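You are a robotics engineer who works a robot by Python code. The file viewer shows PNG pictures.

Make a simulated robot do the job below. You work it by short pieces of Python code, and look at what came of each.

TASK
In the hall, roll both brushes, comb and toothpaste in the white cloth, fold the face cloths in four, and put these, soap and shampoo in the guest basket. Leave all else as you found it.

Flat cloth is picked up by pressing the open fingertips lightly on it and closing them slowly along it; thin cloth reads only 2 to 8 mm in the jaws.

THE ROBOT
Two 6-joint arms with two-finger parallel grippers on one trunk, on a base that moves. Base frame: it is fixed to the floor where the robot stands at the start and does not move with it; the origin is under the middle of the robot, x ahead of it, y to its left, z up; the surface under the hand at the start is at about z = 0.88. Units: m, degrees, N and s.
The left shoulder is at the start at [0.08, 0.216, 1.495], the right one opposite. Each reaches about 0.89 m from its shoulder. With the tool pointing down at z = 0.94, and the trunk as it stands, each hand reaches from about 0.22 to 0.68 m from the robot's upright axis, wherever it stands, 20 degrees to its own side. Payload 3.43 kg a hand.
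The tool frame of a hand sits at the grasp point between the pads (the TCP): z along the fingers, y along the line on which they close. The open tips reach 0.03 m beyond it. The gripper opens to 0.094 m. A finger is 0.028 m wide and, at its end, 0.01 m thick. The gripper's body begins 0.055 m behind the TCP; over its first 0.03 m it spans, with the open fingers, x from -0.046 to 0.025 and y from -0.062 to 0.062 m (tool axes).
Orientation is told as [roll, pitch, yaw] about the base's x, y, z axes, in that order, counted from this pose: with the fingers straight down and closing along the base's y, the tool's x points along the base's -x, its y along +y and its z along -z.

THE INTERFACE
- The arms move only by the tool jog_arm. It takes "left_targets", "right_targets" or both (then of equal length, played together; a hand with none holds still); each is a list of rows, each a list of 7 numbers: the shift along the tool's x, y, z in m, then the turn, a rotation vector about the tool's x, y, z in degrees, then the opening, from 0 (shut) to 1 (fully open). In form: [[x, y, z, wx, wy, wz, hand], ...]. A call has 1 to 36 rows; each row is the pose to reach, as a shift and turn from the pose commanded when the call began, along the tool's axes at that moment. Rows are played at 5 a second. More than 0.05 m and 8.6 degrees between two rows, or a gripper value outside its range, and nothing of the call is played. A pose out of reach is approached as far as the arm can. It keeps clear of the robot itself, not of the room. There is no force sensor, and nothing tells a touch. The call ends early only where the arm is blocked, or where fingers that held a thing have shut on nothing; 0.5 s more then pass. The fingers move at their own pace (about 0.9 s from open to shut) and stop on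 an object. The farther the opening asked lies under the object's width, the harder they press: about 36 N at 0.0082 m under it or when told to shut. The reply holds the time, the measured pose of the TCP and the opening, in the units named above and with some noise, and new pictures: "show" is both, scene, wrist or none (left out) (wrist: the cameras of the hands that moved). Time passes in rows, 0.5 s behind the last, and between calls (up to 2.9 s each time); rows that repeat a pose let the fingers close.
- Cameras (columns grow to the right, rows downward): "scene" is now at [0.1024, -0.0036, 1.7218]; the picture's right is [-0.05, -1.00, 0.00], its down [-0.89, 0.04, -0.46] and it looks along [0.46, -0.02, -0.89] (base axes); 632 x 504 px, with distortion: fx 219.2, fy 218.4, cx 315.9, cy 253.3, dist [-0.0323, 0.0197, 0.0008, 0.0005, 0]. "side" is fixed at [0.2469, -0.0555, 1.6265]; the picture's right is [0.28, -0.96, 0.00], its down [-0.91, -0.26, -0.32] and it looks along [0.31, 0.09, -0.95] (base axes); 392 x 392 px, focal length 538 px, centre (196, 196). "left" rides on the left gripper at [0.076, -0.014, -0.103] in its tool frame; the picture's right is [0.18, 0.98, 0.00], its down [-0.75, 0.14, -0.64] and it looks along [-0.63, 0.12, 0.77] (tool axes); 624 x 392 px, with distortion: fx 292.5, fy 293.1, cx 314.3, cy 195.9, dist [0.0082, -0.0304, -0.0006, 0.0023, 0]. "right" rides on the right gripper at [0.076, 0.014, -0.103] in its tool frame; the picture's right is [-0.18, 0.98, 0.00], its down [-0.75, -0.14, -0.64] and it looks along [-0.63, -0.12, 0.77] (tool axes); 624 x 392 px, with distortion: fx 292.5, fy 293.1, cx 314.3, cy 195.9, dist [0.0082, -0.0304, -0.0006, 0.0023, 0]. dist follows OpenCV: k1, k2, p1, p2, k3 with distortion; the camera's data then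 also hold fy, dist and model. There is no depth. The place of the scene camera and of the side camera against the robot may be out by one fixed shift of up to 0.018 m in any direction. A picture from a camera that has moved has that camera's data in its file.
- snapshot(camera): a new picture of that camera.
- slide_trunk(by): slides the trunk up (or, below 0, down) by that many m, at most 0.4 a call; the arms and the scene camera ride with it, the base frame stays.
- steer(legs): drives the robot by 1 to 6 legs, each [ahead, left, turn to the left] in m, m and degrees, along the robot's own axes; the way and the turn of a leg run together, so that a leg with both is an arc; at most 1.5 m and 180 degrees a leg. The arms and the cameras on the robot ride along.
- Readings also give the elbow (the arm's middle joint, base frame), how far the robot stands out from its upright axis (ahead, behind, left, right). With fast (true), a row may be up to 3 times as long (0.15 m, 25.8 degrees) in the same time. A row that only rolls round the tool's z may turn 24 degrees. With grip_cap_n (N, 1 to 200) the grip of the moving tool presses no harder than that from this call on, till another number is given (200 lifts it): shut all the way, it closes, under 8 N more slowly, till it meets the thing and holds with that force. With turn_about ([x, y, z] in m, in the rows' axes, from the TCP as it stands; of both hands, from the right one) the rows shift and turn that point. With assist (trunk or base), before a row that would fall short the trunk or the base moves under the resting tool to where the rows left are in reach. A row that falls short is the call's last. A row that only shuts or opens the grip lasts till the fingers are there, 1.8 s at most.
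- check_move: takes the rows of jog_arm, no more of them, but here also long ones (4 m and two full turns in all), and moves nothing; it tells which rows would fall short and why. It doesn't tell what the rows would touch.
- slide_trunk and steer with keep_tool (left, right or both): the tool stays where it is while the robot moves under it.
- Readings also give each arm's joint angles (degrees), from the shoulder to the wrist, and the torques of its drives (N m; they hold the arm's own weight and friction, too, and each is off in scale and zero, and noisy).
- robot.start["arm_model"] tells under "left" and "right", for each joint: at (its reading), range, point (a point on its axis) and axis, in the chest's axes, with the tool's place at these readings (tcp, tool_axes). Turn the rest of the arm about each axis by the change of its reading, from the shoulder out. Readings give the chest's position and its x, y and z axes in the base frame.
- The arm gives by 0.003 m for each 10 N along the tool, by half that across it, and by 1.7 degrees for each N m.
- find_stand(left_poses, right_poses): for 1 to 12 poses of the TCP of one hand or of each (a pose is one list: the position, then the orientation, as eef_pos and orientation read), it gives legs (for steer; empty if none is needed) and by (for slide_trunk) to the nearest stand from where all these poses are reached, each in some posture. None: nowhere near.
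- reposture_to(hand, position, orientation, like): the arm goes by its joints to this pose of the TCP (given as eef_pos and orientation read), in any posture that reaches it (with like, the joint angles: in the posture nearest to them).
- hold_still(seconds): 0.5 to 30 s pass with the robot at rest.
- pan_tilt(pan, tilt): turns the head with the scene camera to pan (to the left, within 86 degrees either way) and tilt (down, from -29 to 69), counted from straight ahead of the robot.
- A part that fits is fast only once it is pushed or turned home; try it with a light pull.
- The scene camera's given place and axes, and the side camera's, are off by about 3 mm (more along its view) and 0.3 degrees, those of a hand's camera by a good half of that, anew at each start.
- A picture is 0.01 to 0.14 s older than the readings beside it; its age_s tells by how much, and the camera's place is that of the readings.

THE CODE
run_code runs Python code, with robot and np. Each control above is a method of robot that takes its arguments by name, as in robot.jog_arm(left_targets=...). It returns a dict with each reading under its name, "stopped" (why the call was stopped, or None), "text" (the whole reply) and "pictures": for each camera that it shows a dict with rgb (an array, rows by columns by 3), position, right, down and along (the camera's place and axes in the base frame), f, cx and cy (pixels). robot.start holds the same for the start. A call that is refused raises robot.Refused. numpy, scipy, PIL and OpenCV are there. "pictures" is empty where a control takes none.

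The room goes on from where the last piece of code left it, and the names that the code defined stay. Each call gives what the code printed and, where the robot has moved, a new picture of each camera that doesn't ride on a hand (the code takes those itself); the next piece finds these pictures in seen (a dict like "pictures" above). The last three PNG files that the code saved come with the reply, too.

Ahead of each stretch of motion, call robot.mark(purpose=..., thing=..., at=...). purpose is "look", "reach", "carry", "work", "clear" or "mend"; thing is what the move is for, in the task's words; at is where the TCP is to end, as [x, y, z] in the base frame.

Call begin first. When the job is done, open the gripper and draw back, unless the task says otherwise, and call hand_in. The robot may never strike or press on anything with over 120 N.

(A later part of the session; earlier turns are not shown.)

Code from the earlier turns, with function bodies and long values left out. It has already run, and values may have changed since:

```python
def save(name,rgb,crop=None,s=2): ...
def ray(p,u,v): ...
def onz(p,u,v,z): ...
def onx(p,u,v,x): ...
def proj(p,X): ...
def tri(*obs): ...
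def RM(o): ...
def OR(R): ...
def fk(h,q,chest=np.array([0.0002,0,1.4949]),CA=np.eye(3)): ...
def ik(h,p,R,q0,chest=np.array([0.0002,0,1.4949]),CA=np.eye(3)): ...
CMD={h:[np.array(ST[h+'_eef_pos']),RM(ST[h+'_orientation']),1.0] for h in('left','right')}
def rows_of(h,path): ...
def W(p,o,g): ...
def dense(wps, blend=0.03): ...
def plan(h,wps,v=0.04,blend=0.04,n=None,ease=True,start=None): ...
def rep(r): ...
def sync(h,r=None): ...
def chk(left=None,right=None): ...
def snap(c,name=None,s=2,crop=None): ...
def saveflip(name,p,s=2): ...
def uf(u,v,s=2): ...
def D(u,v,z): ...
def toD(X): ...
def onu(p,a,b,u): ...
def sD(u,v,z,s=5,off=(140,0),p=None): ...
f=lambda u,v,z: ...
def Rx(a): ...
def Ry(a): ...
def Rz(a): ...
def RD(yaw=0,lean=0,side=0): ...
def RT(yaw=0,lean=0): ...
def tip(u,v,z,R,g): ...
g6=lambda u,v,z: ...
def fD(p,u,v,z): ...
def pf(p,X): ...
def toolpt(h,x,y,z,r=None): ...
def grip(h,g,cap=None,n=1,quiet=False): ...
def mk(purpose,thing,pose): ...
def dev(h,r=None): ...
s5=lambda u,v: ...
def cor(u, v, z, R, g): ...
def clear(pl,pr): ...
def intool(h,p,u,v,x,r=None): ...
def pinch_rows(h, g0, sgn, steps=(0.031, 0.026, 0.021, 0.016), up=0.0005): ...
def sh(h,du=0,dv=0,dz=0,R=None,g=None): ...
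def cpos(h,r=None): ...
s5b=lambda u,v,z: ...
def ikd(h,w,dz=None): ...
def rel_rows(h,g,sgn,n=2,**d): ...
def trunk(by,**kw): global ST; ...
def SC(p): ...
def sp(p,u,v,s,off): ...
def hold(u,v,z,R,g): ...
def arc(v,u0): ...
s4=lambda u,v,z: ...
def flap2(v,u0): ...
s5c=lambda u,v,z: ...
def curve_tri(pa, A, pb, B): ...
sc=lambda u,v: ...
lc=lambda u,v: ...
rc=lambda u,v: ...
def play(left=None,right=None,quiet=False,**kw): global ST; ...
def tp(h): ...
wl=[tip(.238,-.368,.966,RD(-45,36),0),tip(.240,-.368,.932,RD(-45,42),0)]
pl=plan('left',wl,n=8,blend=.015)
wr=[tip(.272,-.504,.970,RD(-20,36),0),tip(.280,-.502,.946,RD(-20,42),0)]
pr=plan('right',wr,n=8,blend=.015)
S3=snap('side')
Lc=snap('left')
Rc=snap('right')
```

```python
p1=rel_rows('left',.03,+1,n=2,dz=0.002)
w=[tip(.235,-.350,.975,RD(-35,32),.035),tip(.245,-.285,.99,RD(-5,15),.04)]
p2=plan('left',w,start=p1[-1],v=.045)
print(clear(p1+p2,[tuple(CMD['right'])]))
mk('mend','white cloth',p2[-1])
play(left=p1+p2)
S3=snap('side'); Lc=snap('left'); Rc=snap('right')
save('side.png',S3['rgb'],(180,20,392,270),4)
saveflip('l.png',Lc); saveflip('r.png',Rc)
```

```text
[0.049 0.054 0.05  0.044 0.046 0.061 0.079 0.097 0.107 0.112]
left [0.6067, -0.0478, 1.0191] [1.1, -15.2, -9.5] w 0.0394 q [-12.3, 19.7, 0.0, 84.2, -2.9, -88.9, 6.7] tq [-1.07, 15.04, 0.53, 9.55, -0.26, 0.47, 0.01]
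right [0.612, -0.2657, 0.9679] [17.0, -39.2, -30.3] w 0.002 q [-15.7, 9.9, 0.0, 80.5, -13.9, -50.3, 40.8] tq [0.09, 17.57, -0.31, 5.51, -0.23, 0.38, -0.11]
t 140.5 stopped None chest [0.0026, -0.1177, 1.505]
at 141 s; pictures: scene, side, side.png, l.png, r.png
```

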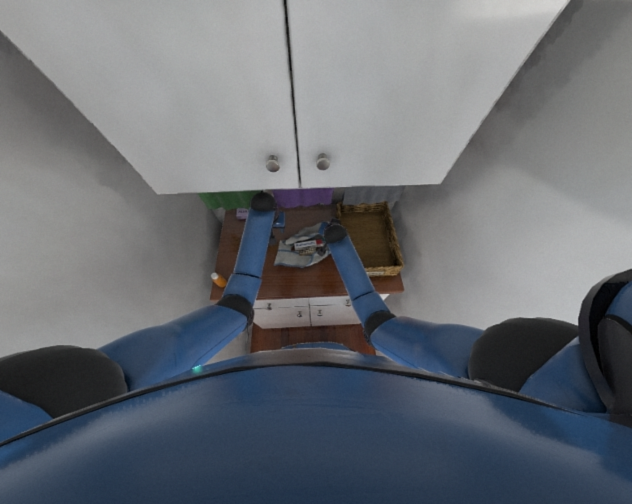

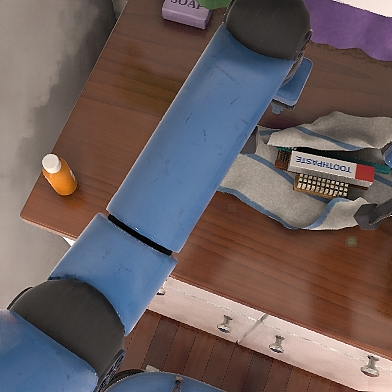

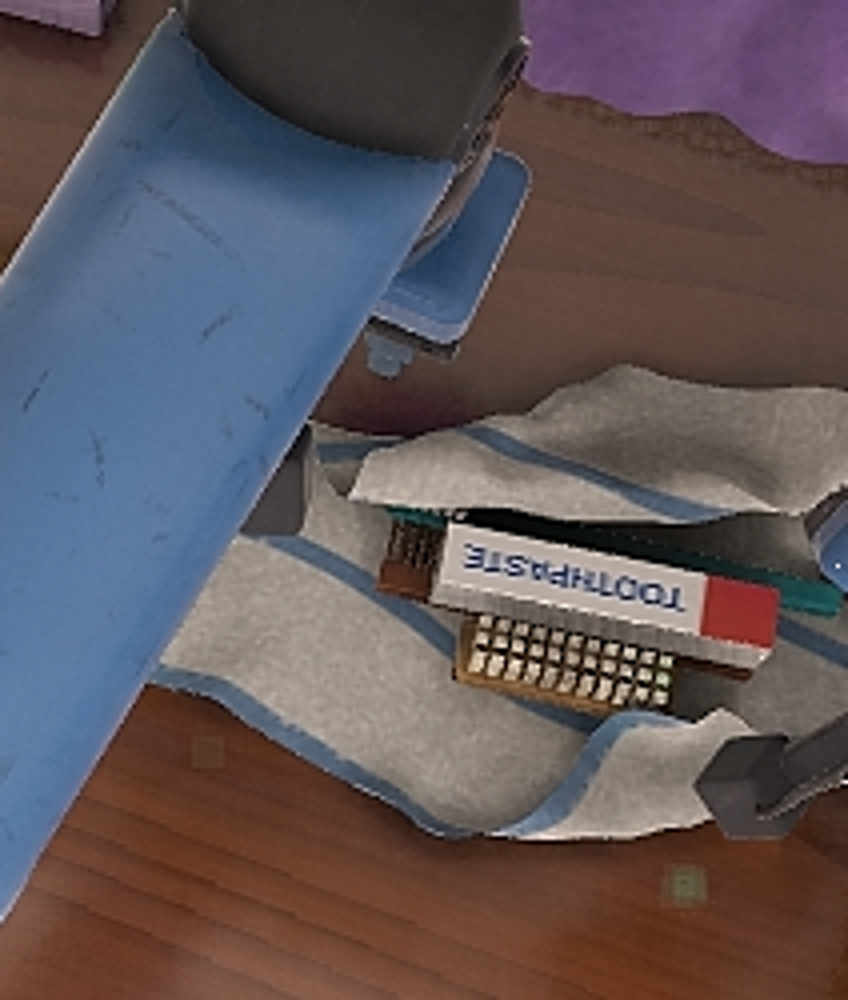

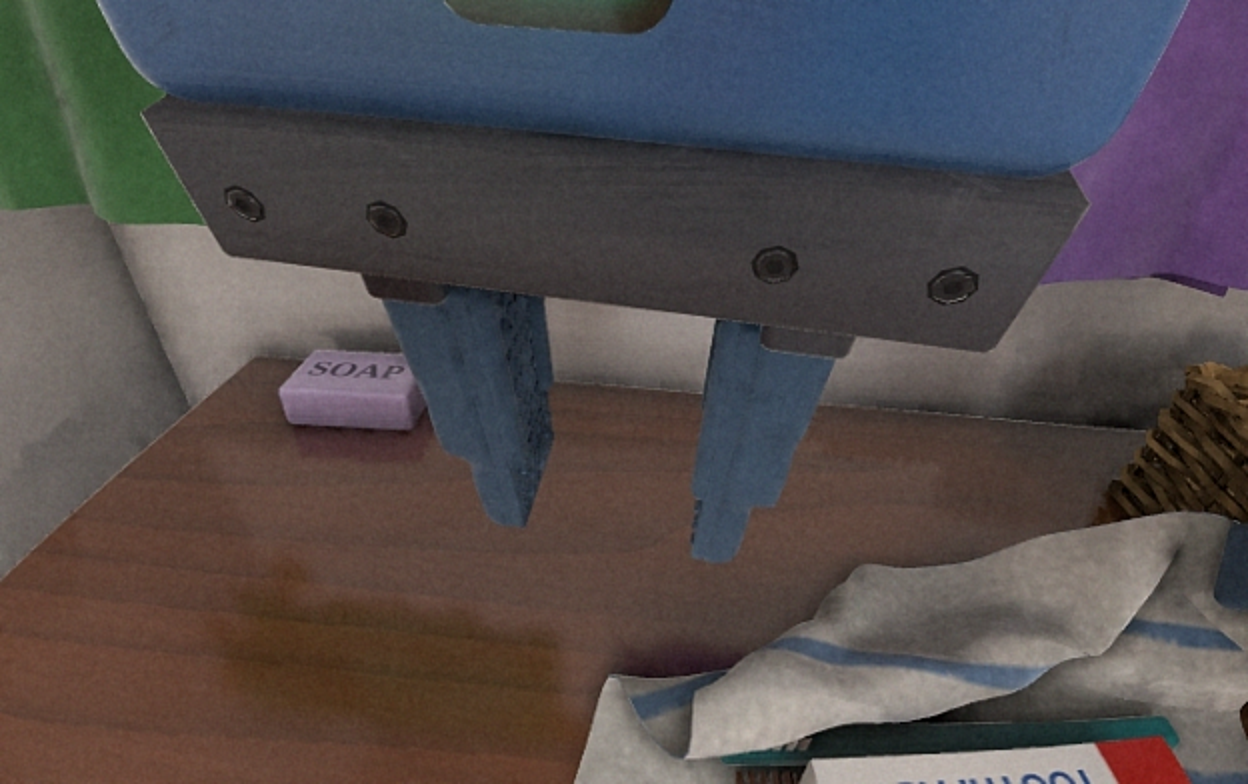

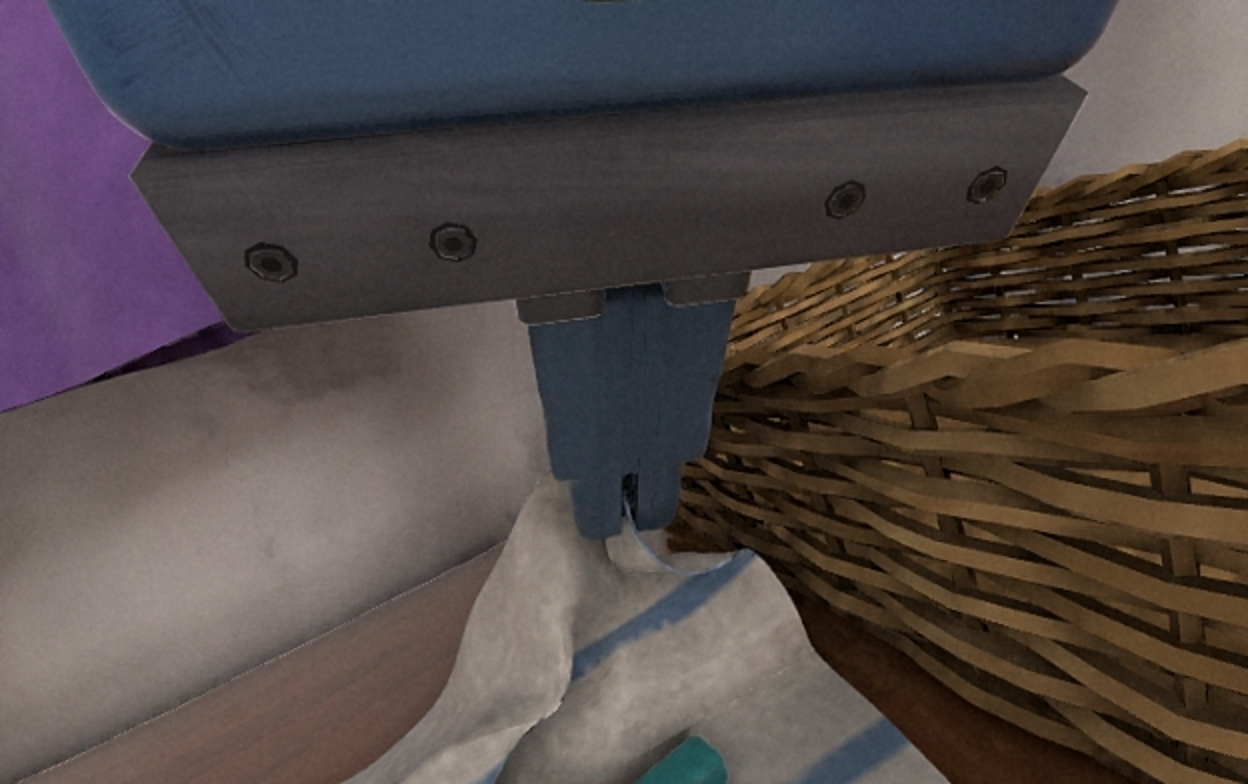

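```python
s4b=lambda u,v,z:toD(onz(*sp(S3,u,v,4,(180,20)),z)).round(4)
save('side8.png',S3['rgb'],(262,130,392,235),8)
print('carton top',[s4b(*q,.906) for q in [(450,522),(440,580),(778,592),(773,650)]])
print('brush base',[s4b(*q,.891) for q in [(463,616),(453,675),(678,655),(672,715)]])
print('bristle top',[s4b(*q,.902) for q in [(477,617),(470,670),(673,657),(668,703)]])
print('comb',[s4b(*q,.886) for q in [(388,522),(377,587),(751,677)]])
print('tb',[s4b(*q,.889) for q in [(390,512),(840,600)]])
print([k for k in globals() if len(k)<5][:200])
```

```text
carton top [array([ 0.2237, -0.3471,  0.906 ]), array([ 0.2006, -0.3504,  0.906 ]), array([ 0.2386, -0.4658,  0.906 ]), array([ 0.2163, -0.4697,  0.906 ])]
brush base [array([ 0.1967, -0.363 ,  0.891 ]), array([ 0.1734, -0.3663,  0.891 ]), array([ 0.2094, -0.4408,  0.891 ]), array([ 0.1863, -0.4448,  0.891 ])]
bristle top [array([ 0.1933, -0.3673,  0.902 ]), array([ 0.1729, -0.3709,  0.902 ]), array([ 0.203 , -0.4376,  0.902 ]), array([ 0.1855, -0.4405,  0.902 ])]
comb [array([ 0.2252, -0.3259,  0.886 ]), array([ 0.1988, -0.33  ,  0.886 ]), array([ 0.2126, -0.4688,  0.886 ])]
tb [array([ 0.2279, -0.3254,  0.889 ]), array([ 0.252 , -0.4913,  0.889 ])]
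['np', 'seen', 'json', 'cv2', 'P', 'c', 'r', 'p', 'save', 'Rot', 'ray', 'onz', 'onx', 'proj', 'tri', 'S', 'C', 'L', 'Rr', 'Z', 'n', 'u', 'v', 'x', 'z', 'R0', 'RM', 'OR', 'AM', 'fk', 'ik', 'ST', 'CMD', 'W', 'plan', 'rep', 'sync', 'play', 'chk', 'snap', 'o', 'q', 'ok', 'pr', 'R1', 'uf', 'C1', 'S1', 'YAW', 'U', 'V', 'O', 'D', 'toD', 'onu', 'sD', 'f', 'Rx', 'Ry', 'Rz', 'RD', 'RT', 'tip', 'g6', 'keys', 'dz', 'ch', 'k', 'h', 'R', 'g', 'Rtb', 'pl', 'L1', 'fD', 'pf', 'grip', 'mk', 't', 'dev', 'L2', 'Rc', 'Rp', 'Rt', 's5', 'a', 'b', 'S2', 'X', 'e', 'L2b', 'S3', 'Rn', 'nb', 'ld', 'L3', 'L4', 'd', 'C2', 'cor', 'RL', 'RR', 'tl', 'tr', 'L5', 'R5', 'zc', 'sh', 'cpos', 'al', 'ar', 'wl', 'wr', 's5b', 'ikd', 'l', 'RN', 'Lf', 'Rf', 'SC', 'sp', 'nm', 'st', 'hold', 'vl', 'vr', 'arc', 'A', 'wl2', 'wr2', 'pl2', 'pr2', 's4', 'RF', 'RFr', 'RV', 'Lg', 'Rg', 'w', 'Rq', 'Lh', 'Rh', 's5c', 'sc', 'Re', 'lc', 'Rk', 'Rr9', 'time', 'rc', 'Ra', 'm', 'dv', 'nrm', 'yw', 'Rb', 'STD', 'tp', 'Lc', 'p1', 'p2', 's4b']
at 141 s; pictures: side8.png
```

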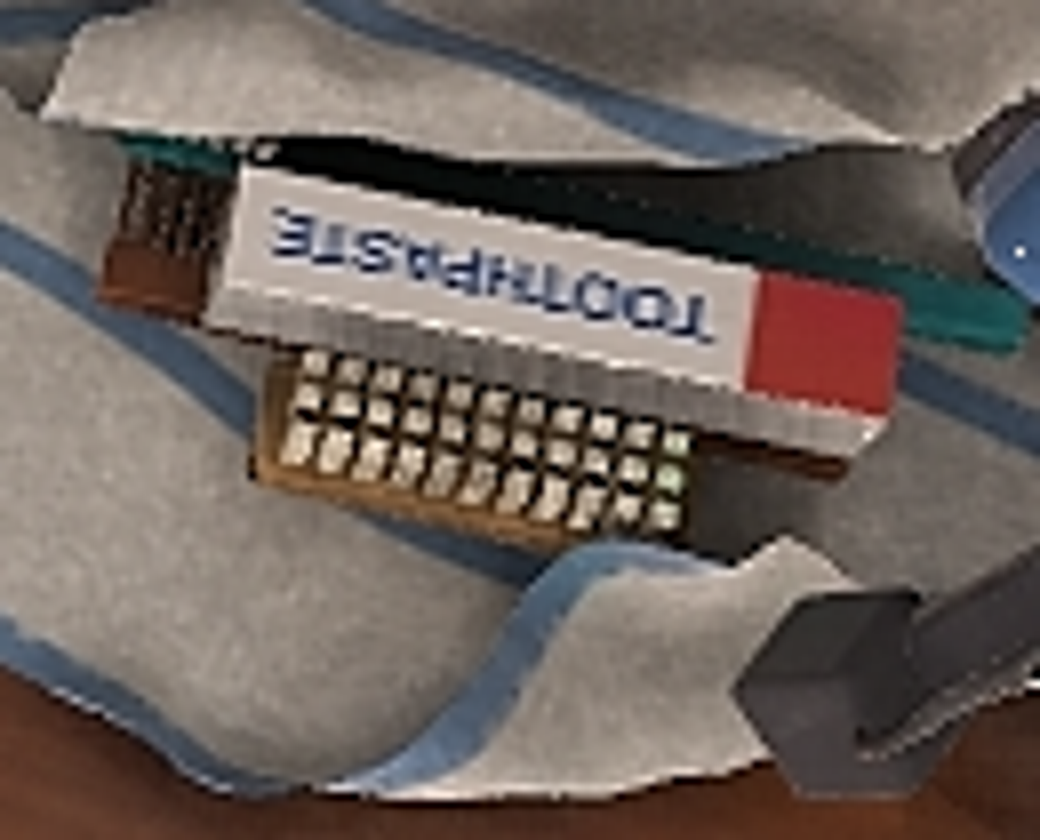

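```python
r1=plan('right',[tip(.338,-.490,.938,RD(-20,50),0)],n=4)
p,R,_=r1[-1]
r2=plan('right',[(p,R,.03/.094)],n=2,start=r1[-1])
r3=plan('right',[tip(.29,-.52,.975,RD(-15,48),.035),tip(.14,-.575,1.03,RD(0,35),.04)],start=r2[-1],v=.045)
pr=r1+r2+r3
Rn=RT(8.5,0)
l1=plan('left',[tip(.22,-.34,.985,RT(3,8),.08),tip(.1915,-.404,.935,Rn,.094)],v=.04)
pl=[tuple(CMD['left'])]*(len(pr)-len(l1)+3)+l1
print(clear(pl,pr)); chk(left=pl,right=pr)
def body(p,R): return np.array([toD(p+R@np.array([x,y,z])) for x in(-.046,.025) for y in(-.055,.055) for z in(-.055,-.085)]).round(3)
print(body(*r1[-1][:2]))
```

```text
[0.11  0.108 0.109 0.108 0.108 0.108 0.112 0.125 0.143 0.161 0.178 0.177 0.151 0.123 0.105 0.099]
16 rows; every row is in reach
[[ 0.289 -0.557  1.011]
 [ 0.266 -0.557  1.031]
 [ 0.313 -0.454  1.04 ]
 [ 0.29  -0.454  1.059]
 [ 0.246 -0.533  0.96 ]
 [ 0.223 -0.533  0.98 ]
 [ 0.27  -0.43   0.989]
 [ 0.247 -0.43   1.008]]
at 141 s; pictures: scene, side
```

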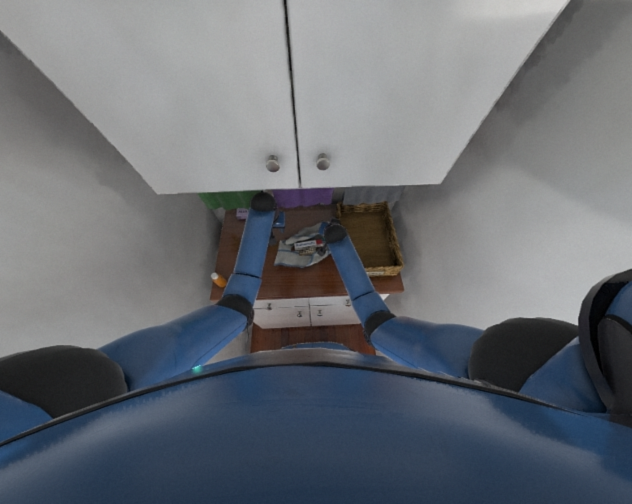

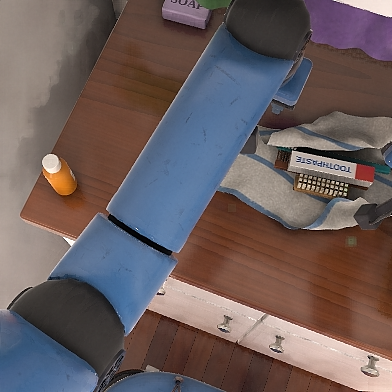

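```python
r1=plan('right',[tip(.338,-.484,.948,RD(-20,50),0)],n=4)
mk('mend','white cloth',r1[-1])
play(right=r1)
S3=snap('side'); Lc=snap('left'); Rc=snap('right')
save('side.png',S3['rgb'],(180,20,392,270),4)
saveflip('l.png',Lc); saveflip('r.png',Rc)
```

```text
left [0.6063, -0.0482, 1.019] [1.2, -15.3, -9.6] w 0.0394 q [-12.3, 19.7, 0.0, 84.2, -3.0, -88.9, 6.7] tq [-0.68, 14.97, 0.65, 9.53, -0.13, 0.37, 0.02]
right [0.6689, -0.2522, 0.9675] [22.3, -45.9, -33.9] w 0.002 q [-16.6, 17.7, 0.0, 66.1, -21.3, -37.0, 48.4] tq [0.11, 19.94, -0.31, 5.85, -0.2, 0.42, -0.16]
t 141.8 stopped None chest [0.0024, -0.1179, 1.505]
at 142 s; pictures: scene, side, side.png, l.png, r.png
```

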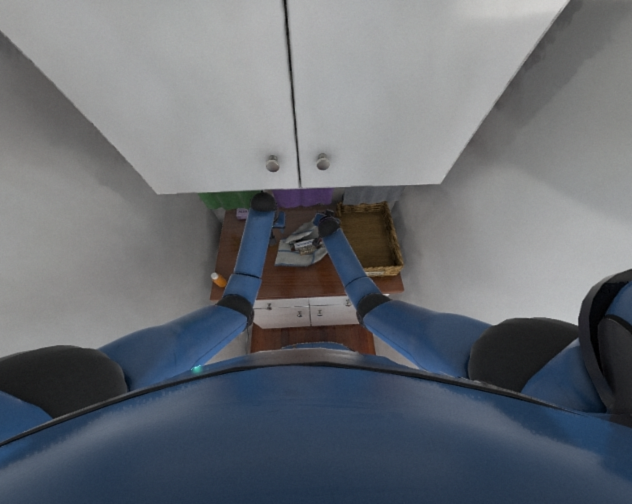

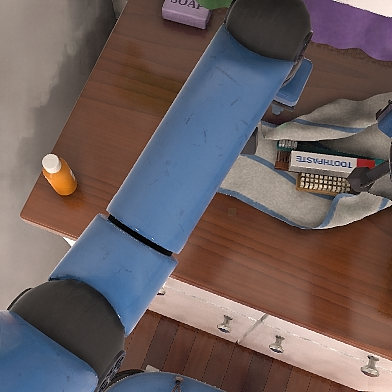

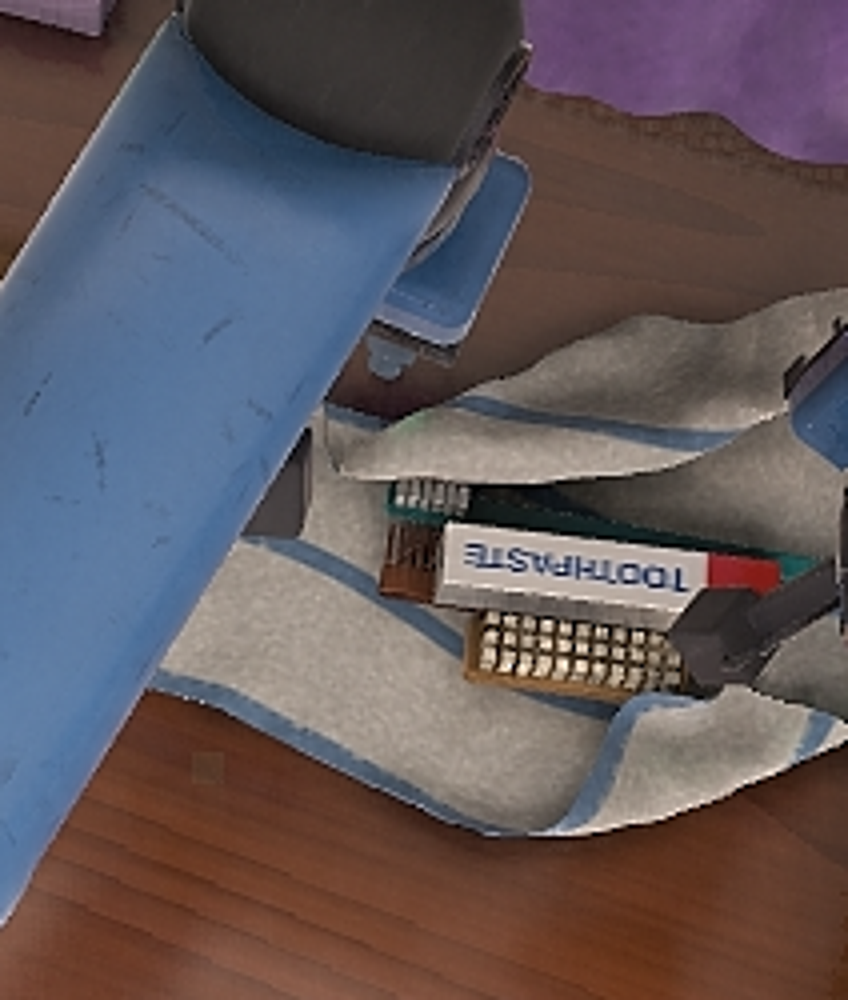

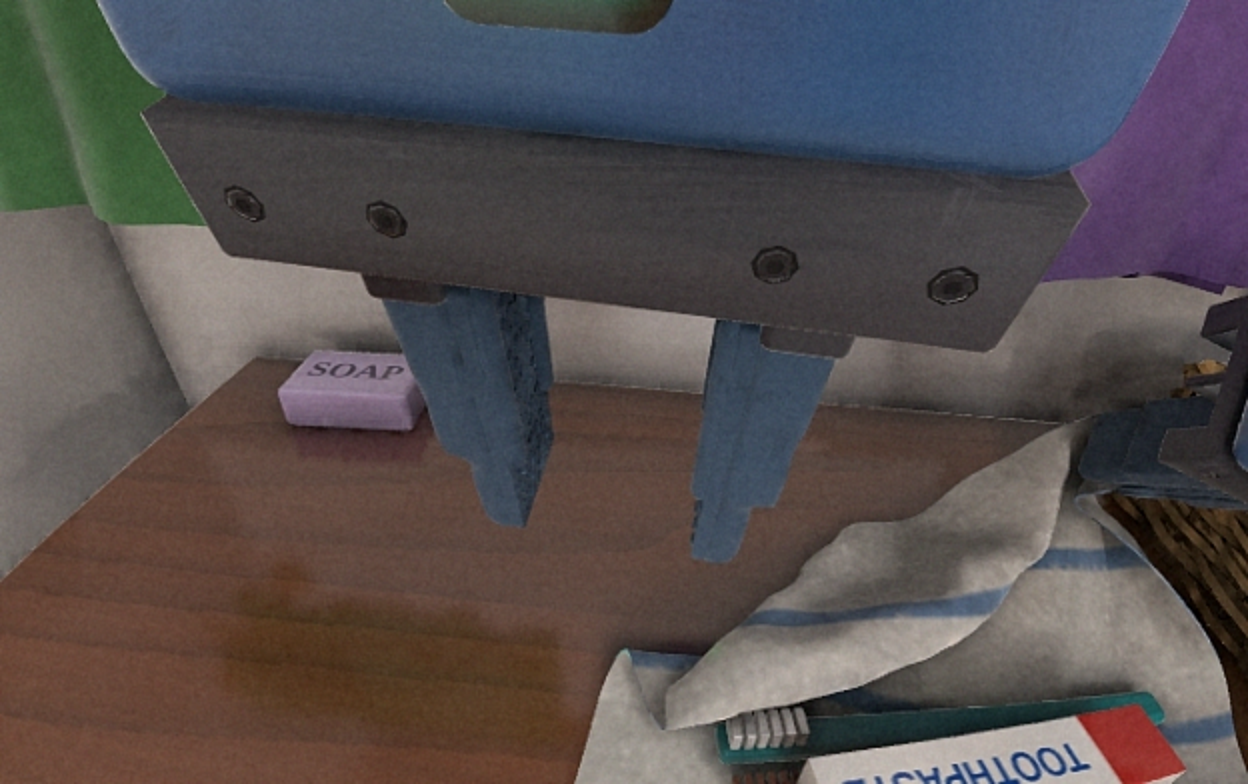

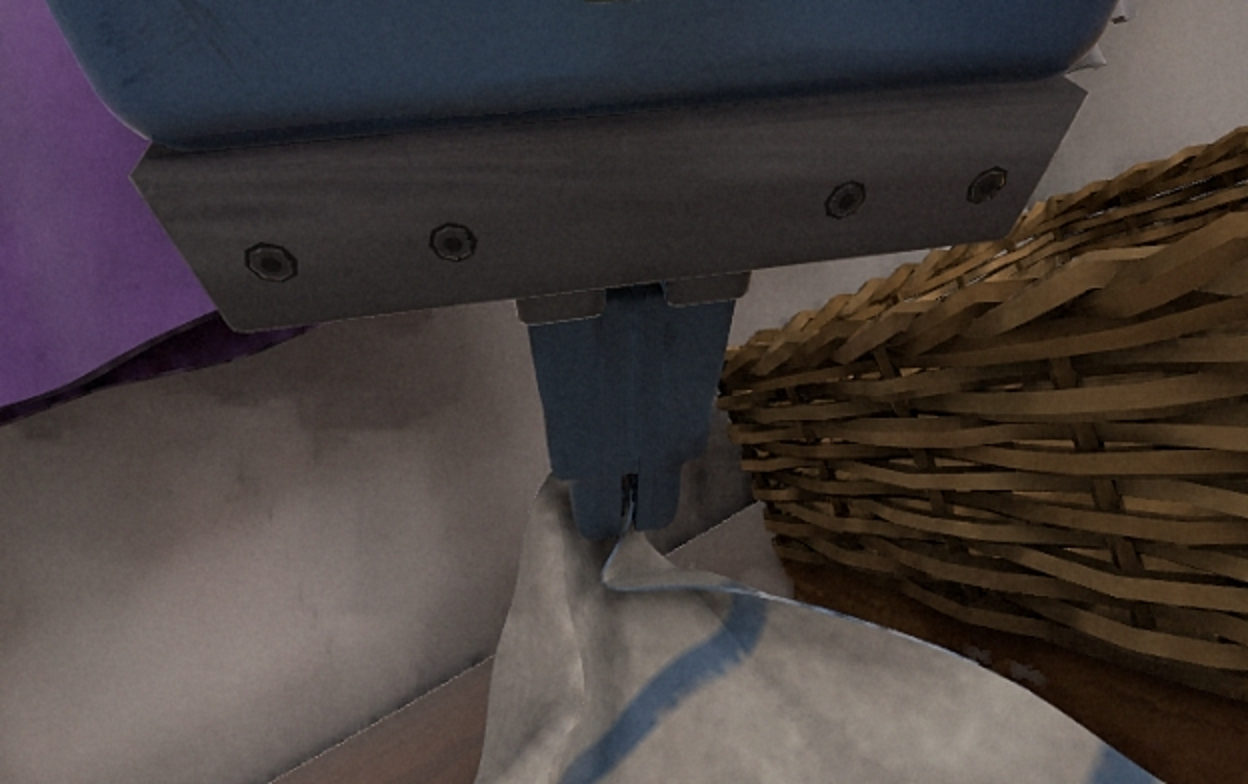

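```python
p,R,_=CMD['right']
r2=plan('right',[(p,R,.03/.094)],n=2)
r3=plan('right',[tip(.305,-.505,.985,RD(-15,50),.035),tip(.15,-.585,1.03,RD(0,38),.04)],start=r2[-1],v=.045)
pr=r2+r3
l1=plan('left',[tip(.225,-.33,.985,RT(-50,5),.08),tip(.208,-.398,.945,RT(-78,0),.088)],v=.045)
pl=[tuple(CMD['left'])]*max(0,len(pr)-len(l1))+l1
print(len(l1),len(pr),clear(pl,pr)); chk(left=pl,right=pr)
mk('mend','brushes, comb and toothpaste',pl[-1])
play(left=pl,right=pr)
S3=snap('side'); Lc=snap('left'); Rc=snap('right')
save('side.png',S3['rgb'],(180,20,392,270),4)
saveflip('l.png',Lc); saveflip('r.png',Rc)
```

```text
11 9 [0.095 0.088 0.084 0.092 0.108 0.126 0.138 0.143 0.136 0.123 0.118]
11 rows; every row is in reach
left [0.5684, -0.1587, 0.9752] [0.2, 0.1, -82.4] w 0.0885 q [-23.9, 30.2, 0.0, 61.1, -0.2, -91.2, -54.3] tq [-0.57, 18.12, 0.59, 8.93, -0.05, 0.15, 0.06]
right [0.4781, -0.3391, 1.0536] [0.0, -38.1, -4.1] w 0.0394 q [-6.0, -9.9, 0.0, 119.8, -3.9, -72.0, 5.9] tq [0.06, 7.92, -0.26, 5.56, -0.12, 0.38, -0.13]
t 145.2 stopped None chest [0.0026, -0.1179, 1.505]
at 145 s; pictures: scene, side, side.png, l.png, r.png
```

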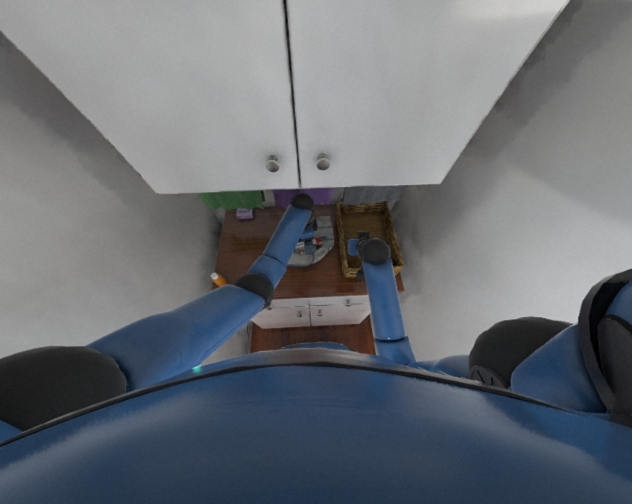

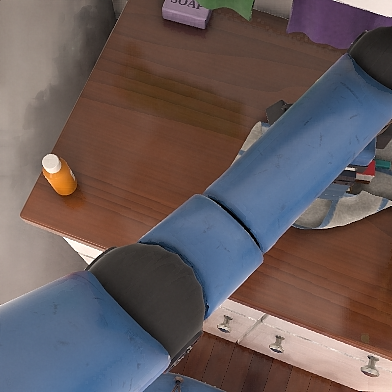

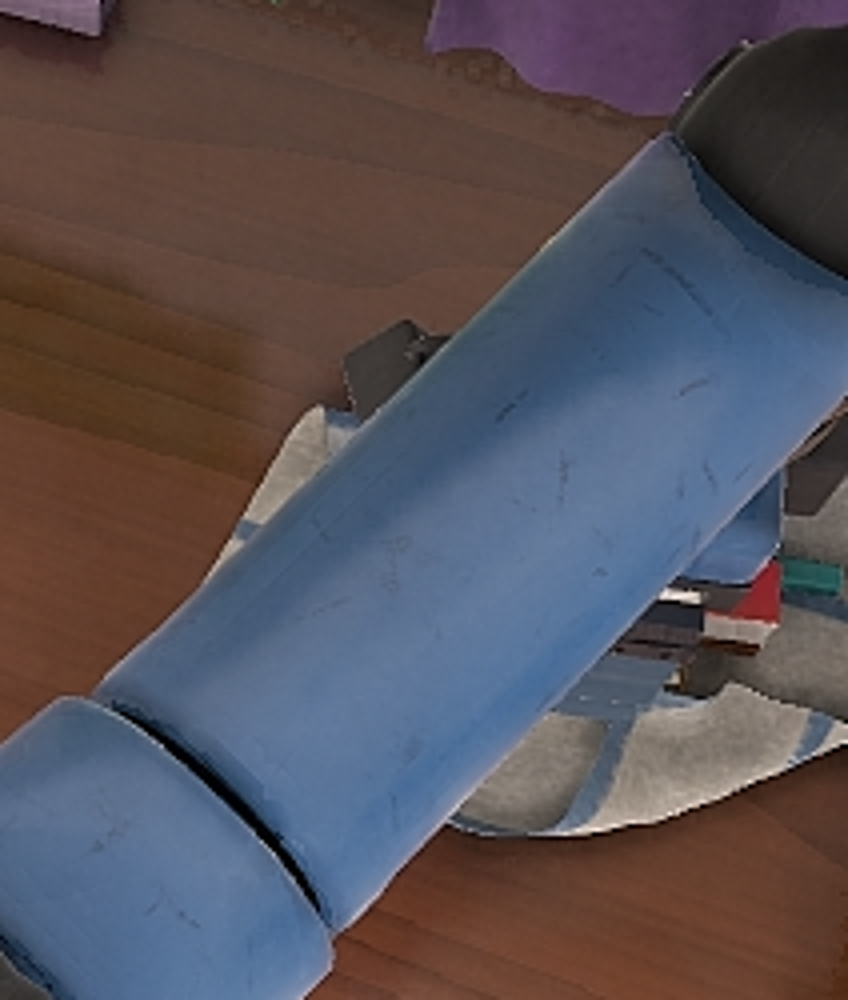

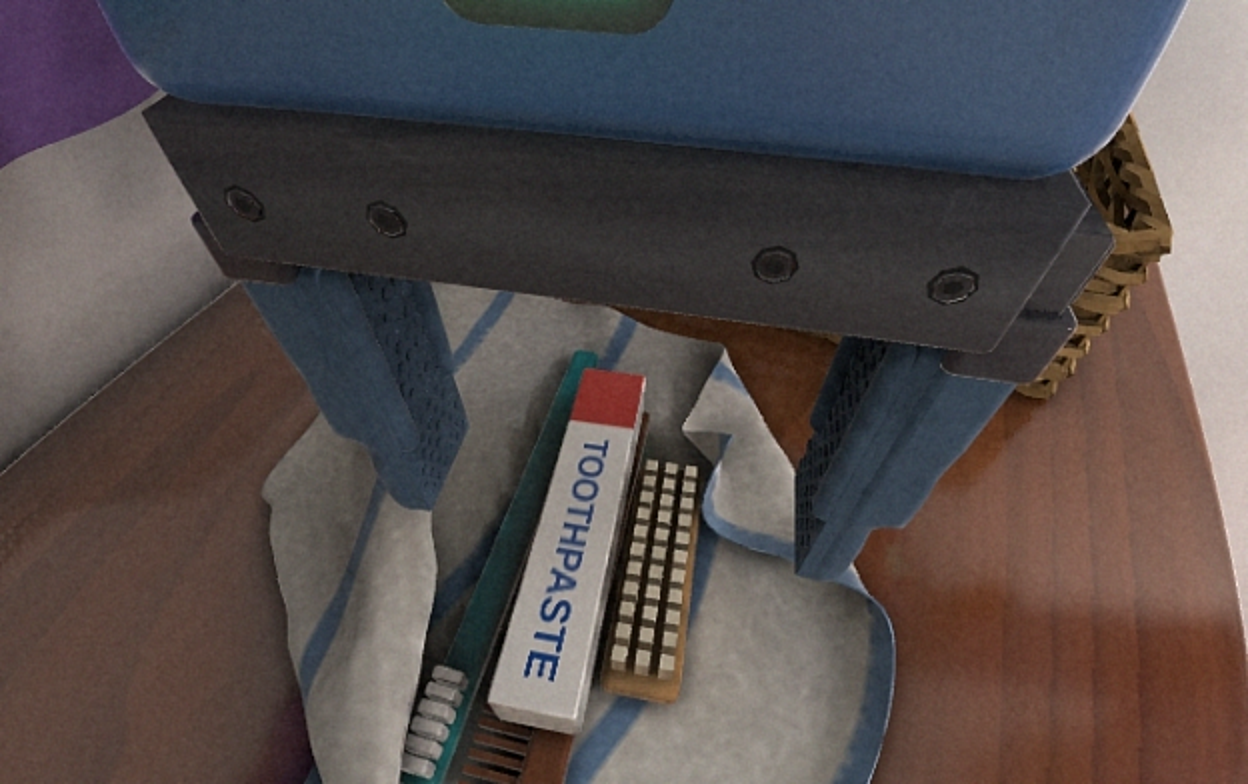

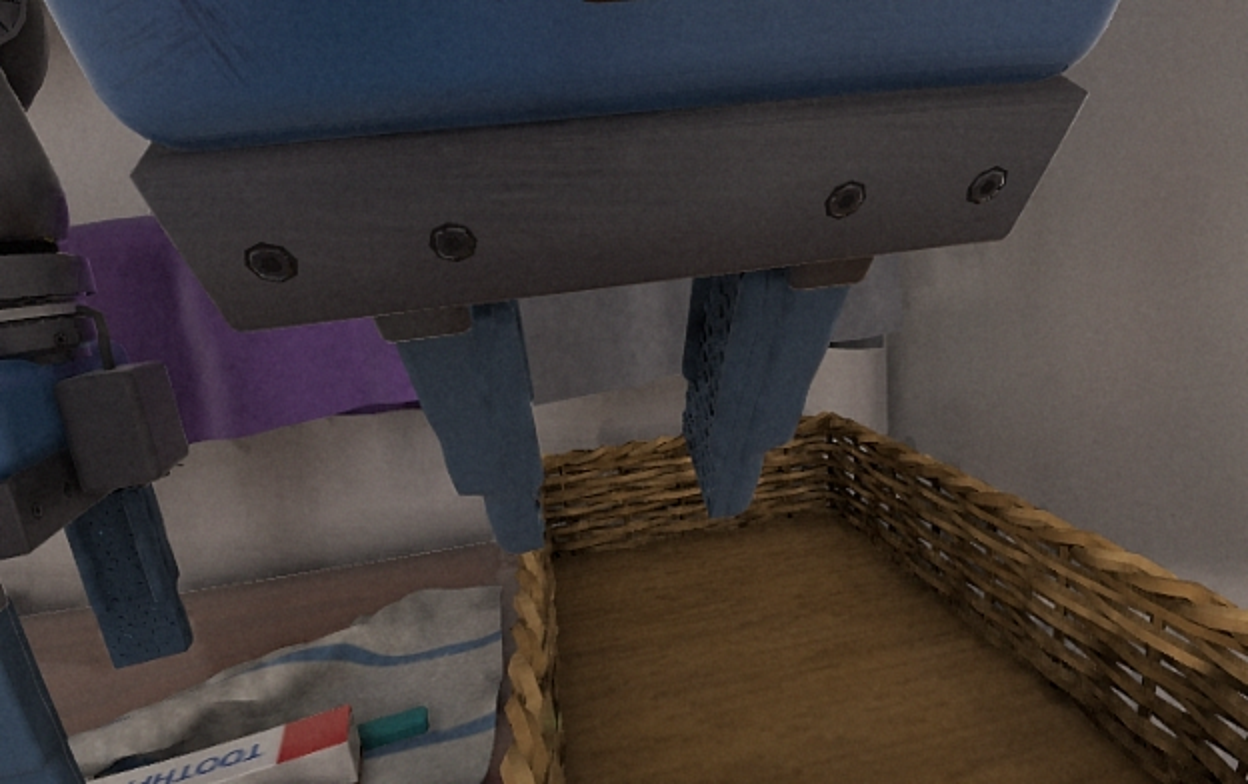

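```python
f=lambda u,v,z:fD(Lc,u,v,z).round(4)
print('tb far edge',[f(*q,.888) for q in [(574,352),(510,500),(447,660)]],'near',[f(*q,.888) for q in [(598,354),(468,665)]])
print('brush',[f(*q,.890) for q in [(607,680),(679,686),(702,470)]])
print('carton',[f(*q,.906) for q in [(490,703),(577,720),(583,368),(645,376)]])
print('comb',[f(*q,.886) for q in [(572,737),(565,783),(650,413),(478,715)]])
print('overhang',[[f(*q,z) for z in (.89,.90,.91)] for q in [(433,520),(436,580),(420,680)]])
print('dogear',[[f(*q,z) for z in (.89,.90,.91)] for q in [(702,510),(730,540),(790,555)]])
save('lz.png',np.asarray(Lc['rgb'])[::-1,::-1],(180,160,420,392),4)
```

```text
tb far edge [array([ 0.2666, -0.4864,  0.888 ]), array([ 0.2563, -0.4102,  0.888 ]), array([ 0.247 , -0.3547,  0.888 ])] near [array([ 0.2562, -0.4893,  0.888 ]), array([ 0.2403, -0.3559,  0.888 ])]
brush [array([ 0.1995, -0.3677,  0.89  ]), array([ 0.1793, -0.3742,  0.89  ]), array([ 0.1952, -0.4478,  0.89  ])]
carton [array([ 0.2241, -0.3473,  0.906 ]), array([ 0.2011, -0.3524,  0.906 ]), array([ 0.2512, -0.4647,  0.906 ]), array([ 0.2271, -0.4701,  0.906 ])]
comb [array([ 0.2032, -0.3509,  0.886 ]), array([ 0.2002, -0.3402,  0.886 ]), array([ 0.2236, -0.4686,  0.886 ]), array([ 0.231 , -0.3455,  0.886 ])]
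overhang [[array([ 0.2766, -0.3921,  0.89  ]), array([ 0.2714, -0.3886,  0.9   ]), array([ 0.2662, -0.3851,  0.91  ])], [array([ 0.2634, -0.3741,  0.89  ]), array([ 0.2588, -0.3716,  0.9   ]), array([ 0.2543, -0.3691,  0.91  ])], [array([ 0.2505, -0.3466,  0.89  ]), array([ 0.2467, -0.3455,  0.9   ]), array([ 0.2429, -0.3445,  0.91  ])]]
dogear [[array([ 0.1902, -0.4318,  0.89  ]), array([ 0.1896, -0.4262,  0.9   ]), array([ 0.189 , -0.4206,  0.91  ])], [array([ 0.1779, -0.4245,  0.89  ]), array([ 0.1779, -0.4193,  0.9   ]), array([ 0.178 , -0.4141,  0.91  ])], [array([ 0.1577, -0.427 ,  0.89  ]), array([ 0.1588, -0.4216,  0.9   ]), array([ 0.1599, -0.4163,  0.91  ])]]
at 145 s; pictures: lz.png
```

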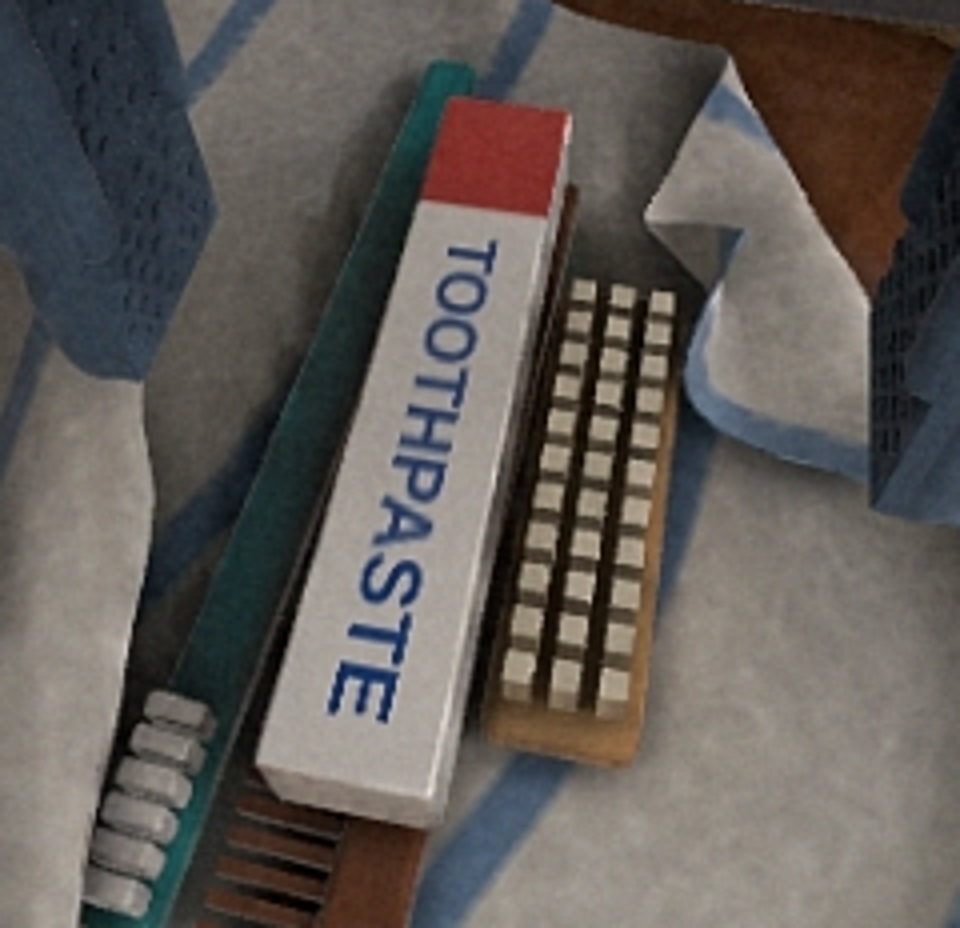

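```python
Rq=RT(-79,0)
pl=plan('left',[tip(.2195,-.402,.915,Rq,.079),tip(.2195,-.402,.8832,Rq,.079)],v=.022,blend=.01)
mk('mend','brushes, comb and toothpaste',pl[-1])
play(left=pl); print(dev('left'))
Lc0=snap('left')
grip('left',0.0,cap=7)
Lc=snap('left'); Rc=snap('right')
saveflip('l0.png',Lc0); saveflip('l.png',Lc)
```

```text
left [0.5805, -0.1635, 0.9138] [-0.1, -0.3, -83.6] w 0.0792 q [-23.6, 37.4, 0.0, 37.0, 0.3, -74.4, -56.0] tq [-1.17, 18.43, 0.72, 8.68, -0.1, -0.02, 0.06]
right [0.4779, -0.3389, 1.0536] [0.0, -38.1, -4.1] w 0.0394 q [-6.0, -9.9, 0.0, 119.8, -3.9, -72.0, 5.9] tq [0.12, 8.75, -0.26, 5.46, -0.11, 0.37, -0.17]
t 146.2 stopped None chest [0.0025, -0.1177, 1.505]
(array([ 0.7702, -0.1163,  0.6   ]), array([-0.3,  0.1, -0.3]))
left [0.5801, -0.1637, 0.9136] [-0.2, -0.3, -83.6] w 0.0667 q [-23.6, 37.5, 0.0, 36.9, 0.3, -74.3, -56.0] tq [-0.74, 18.21, 0.56, 8.16, -0.08, 0.05, 0.03]
right [0.4778, -0.339, 1.0537] [0.0, -38.1, -4.1] w 0.0394 q [-6.0, -9.9, 0.0, 119.8, -3.9, -72.0, 5.9] tq [0.03, 8.6, -0.34, 5.49, -0.15, 0.36, -0.14]
t 151.4 stopped None chest [0.0023, -0.1178, 1.505]
at 152 s; pictures: scene, side, l0.png, l.png
```

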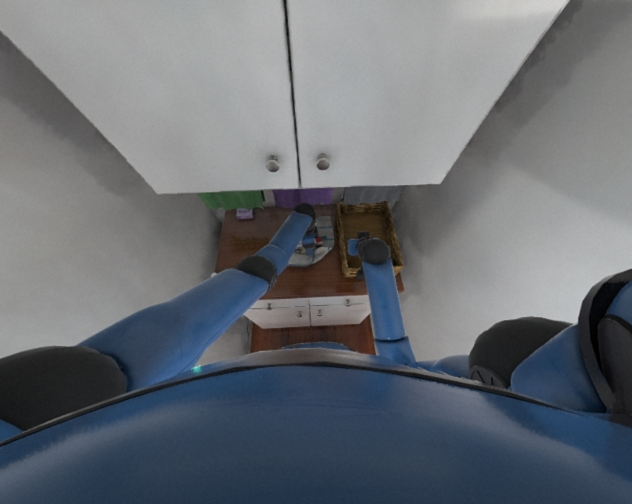

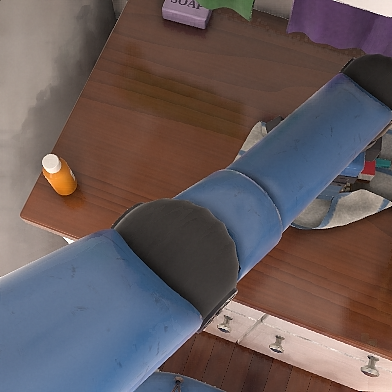

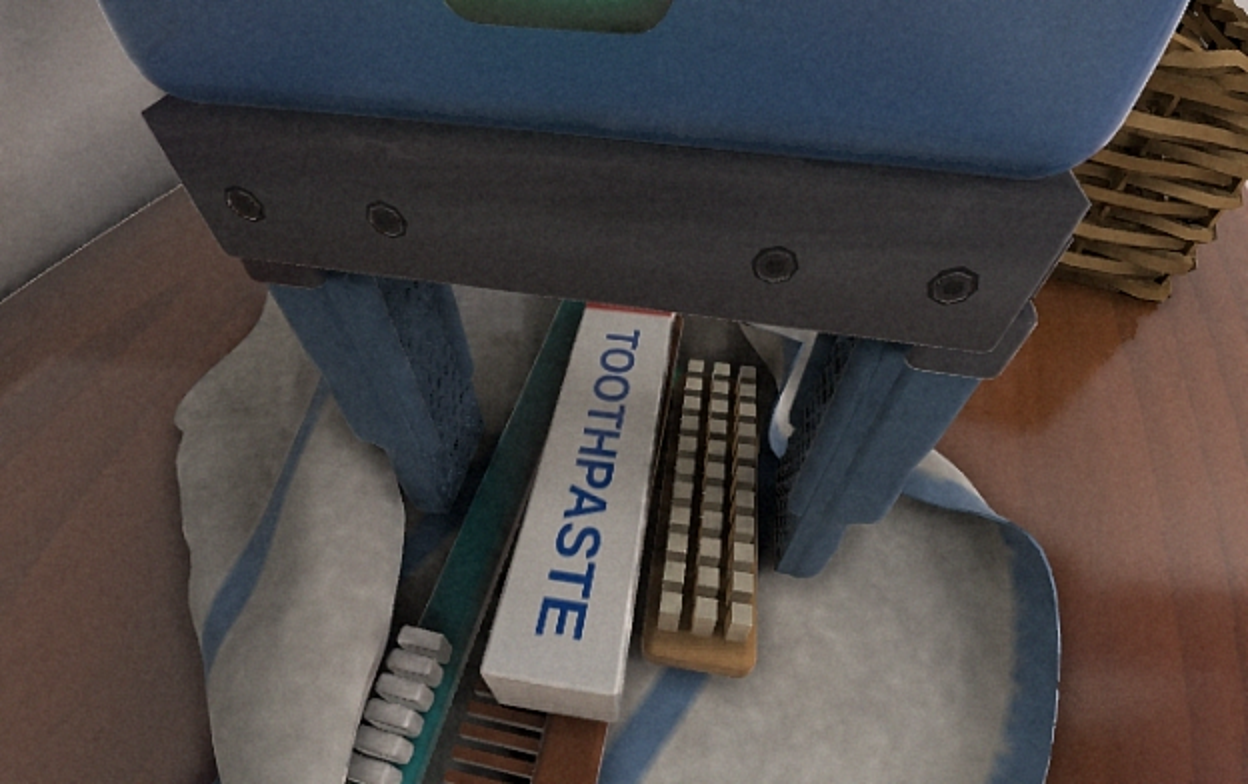

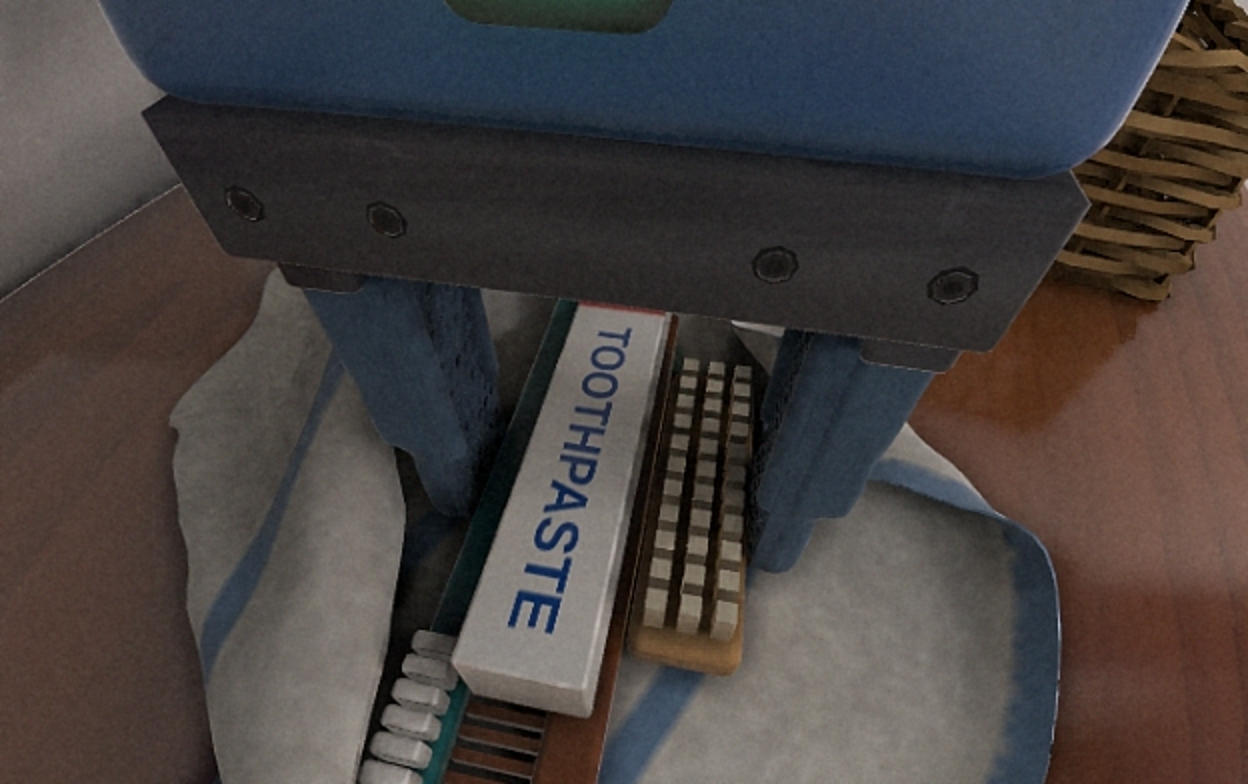

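```python
pl=plan('left',[sh('left',dz=.009),sh('left',du=-.012,dv=.02,dz=.010)],v=.012,blend=.005)
mk('mend','brushes, comb and toothpaste',pl[-1])
play(left=pl); print(dev('left'))
Lc=snap('left'); Rc=snap('right')
saveflip('l.png',Lc); saveflip('r.png',Rc)
```

```text
left [0.5696, -0.142, 0.9235] [-0.2, -0.3, -83.6] w 0.0667 q [-22.0, 31.0, 0.0, 50.3, 0.4, -81.2, -57.5] tq [-0.56, 18.4, 0.57, 9.02, -0.07, 0.15, 0.0]
right [0.4777, -0.3387, 1.0539] [0.0, -38.1, -4.1] w 0.0394 q [-5.9, -9.9, 0.0, 119.8, -3.9, -72.0, 5.8] tq [-0.09, 8.36, -0.32, 5.43, -0.17, 0.41, -0.12]
t 152.6 stopped None chest [0.0021, -0.1173, 1.505]
(array([0.2888, 0.5059, 0.3   ]), array([-0.3,  0.2, -0.3]))
at 153 s; pictures: scene, side, l.png, r.png
```

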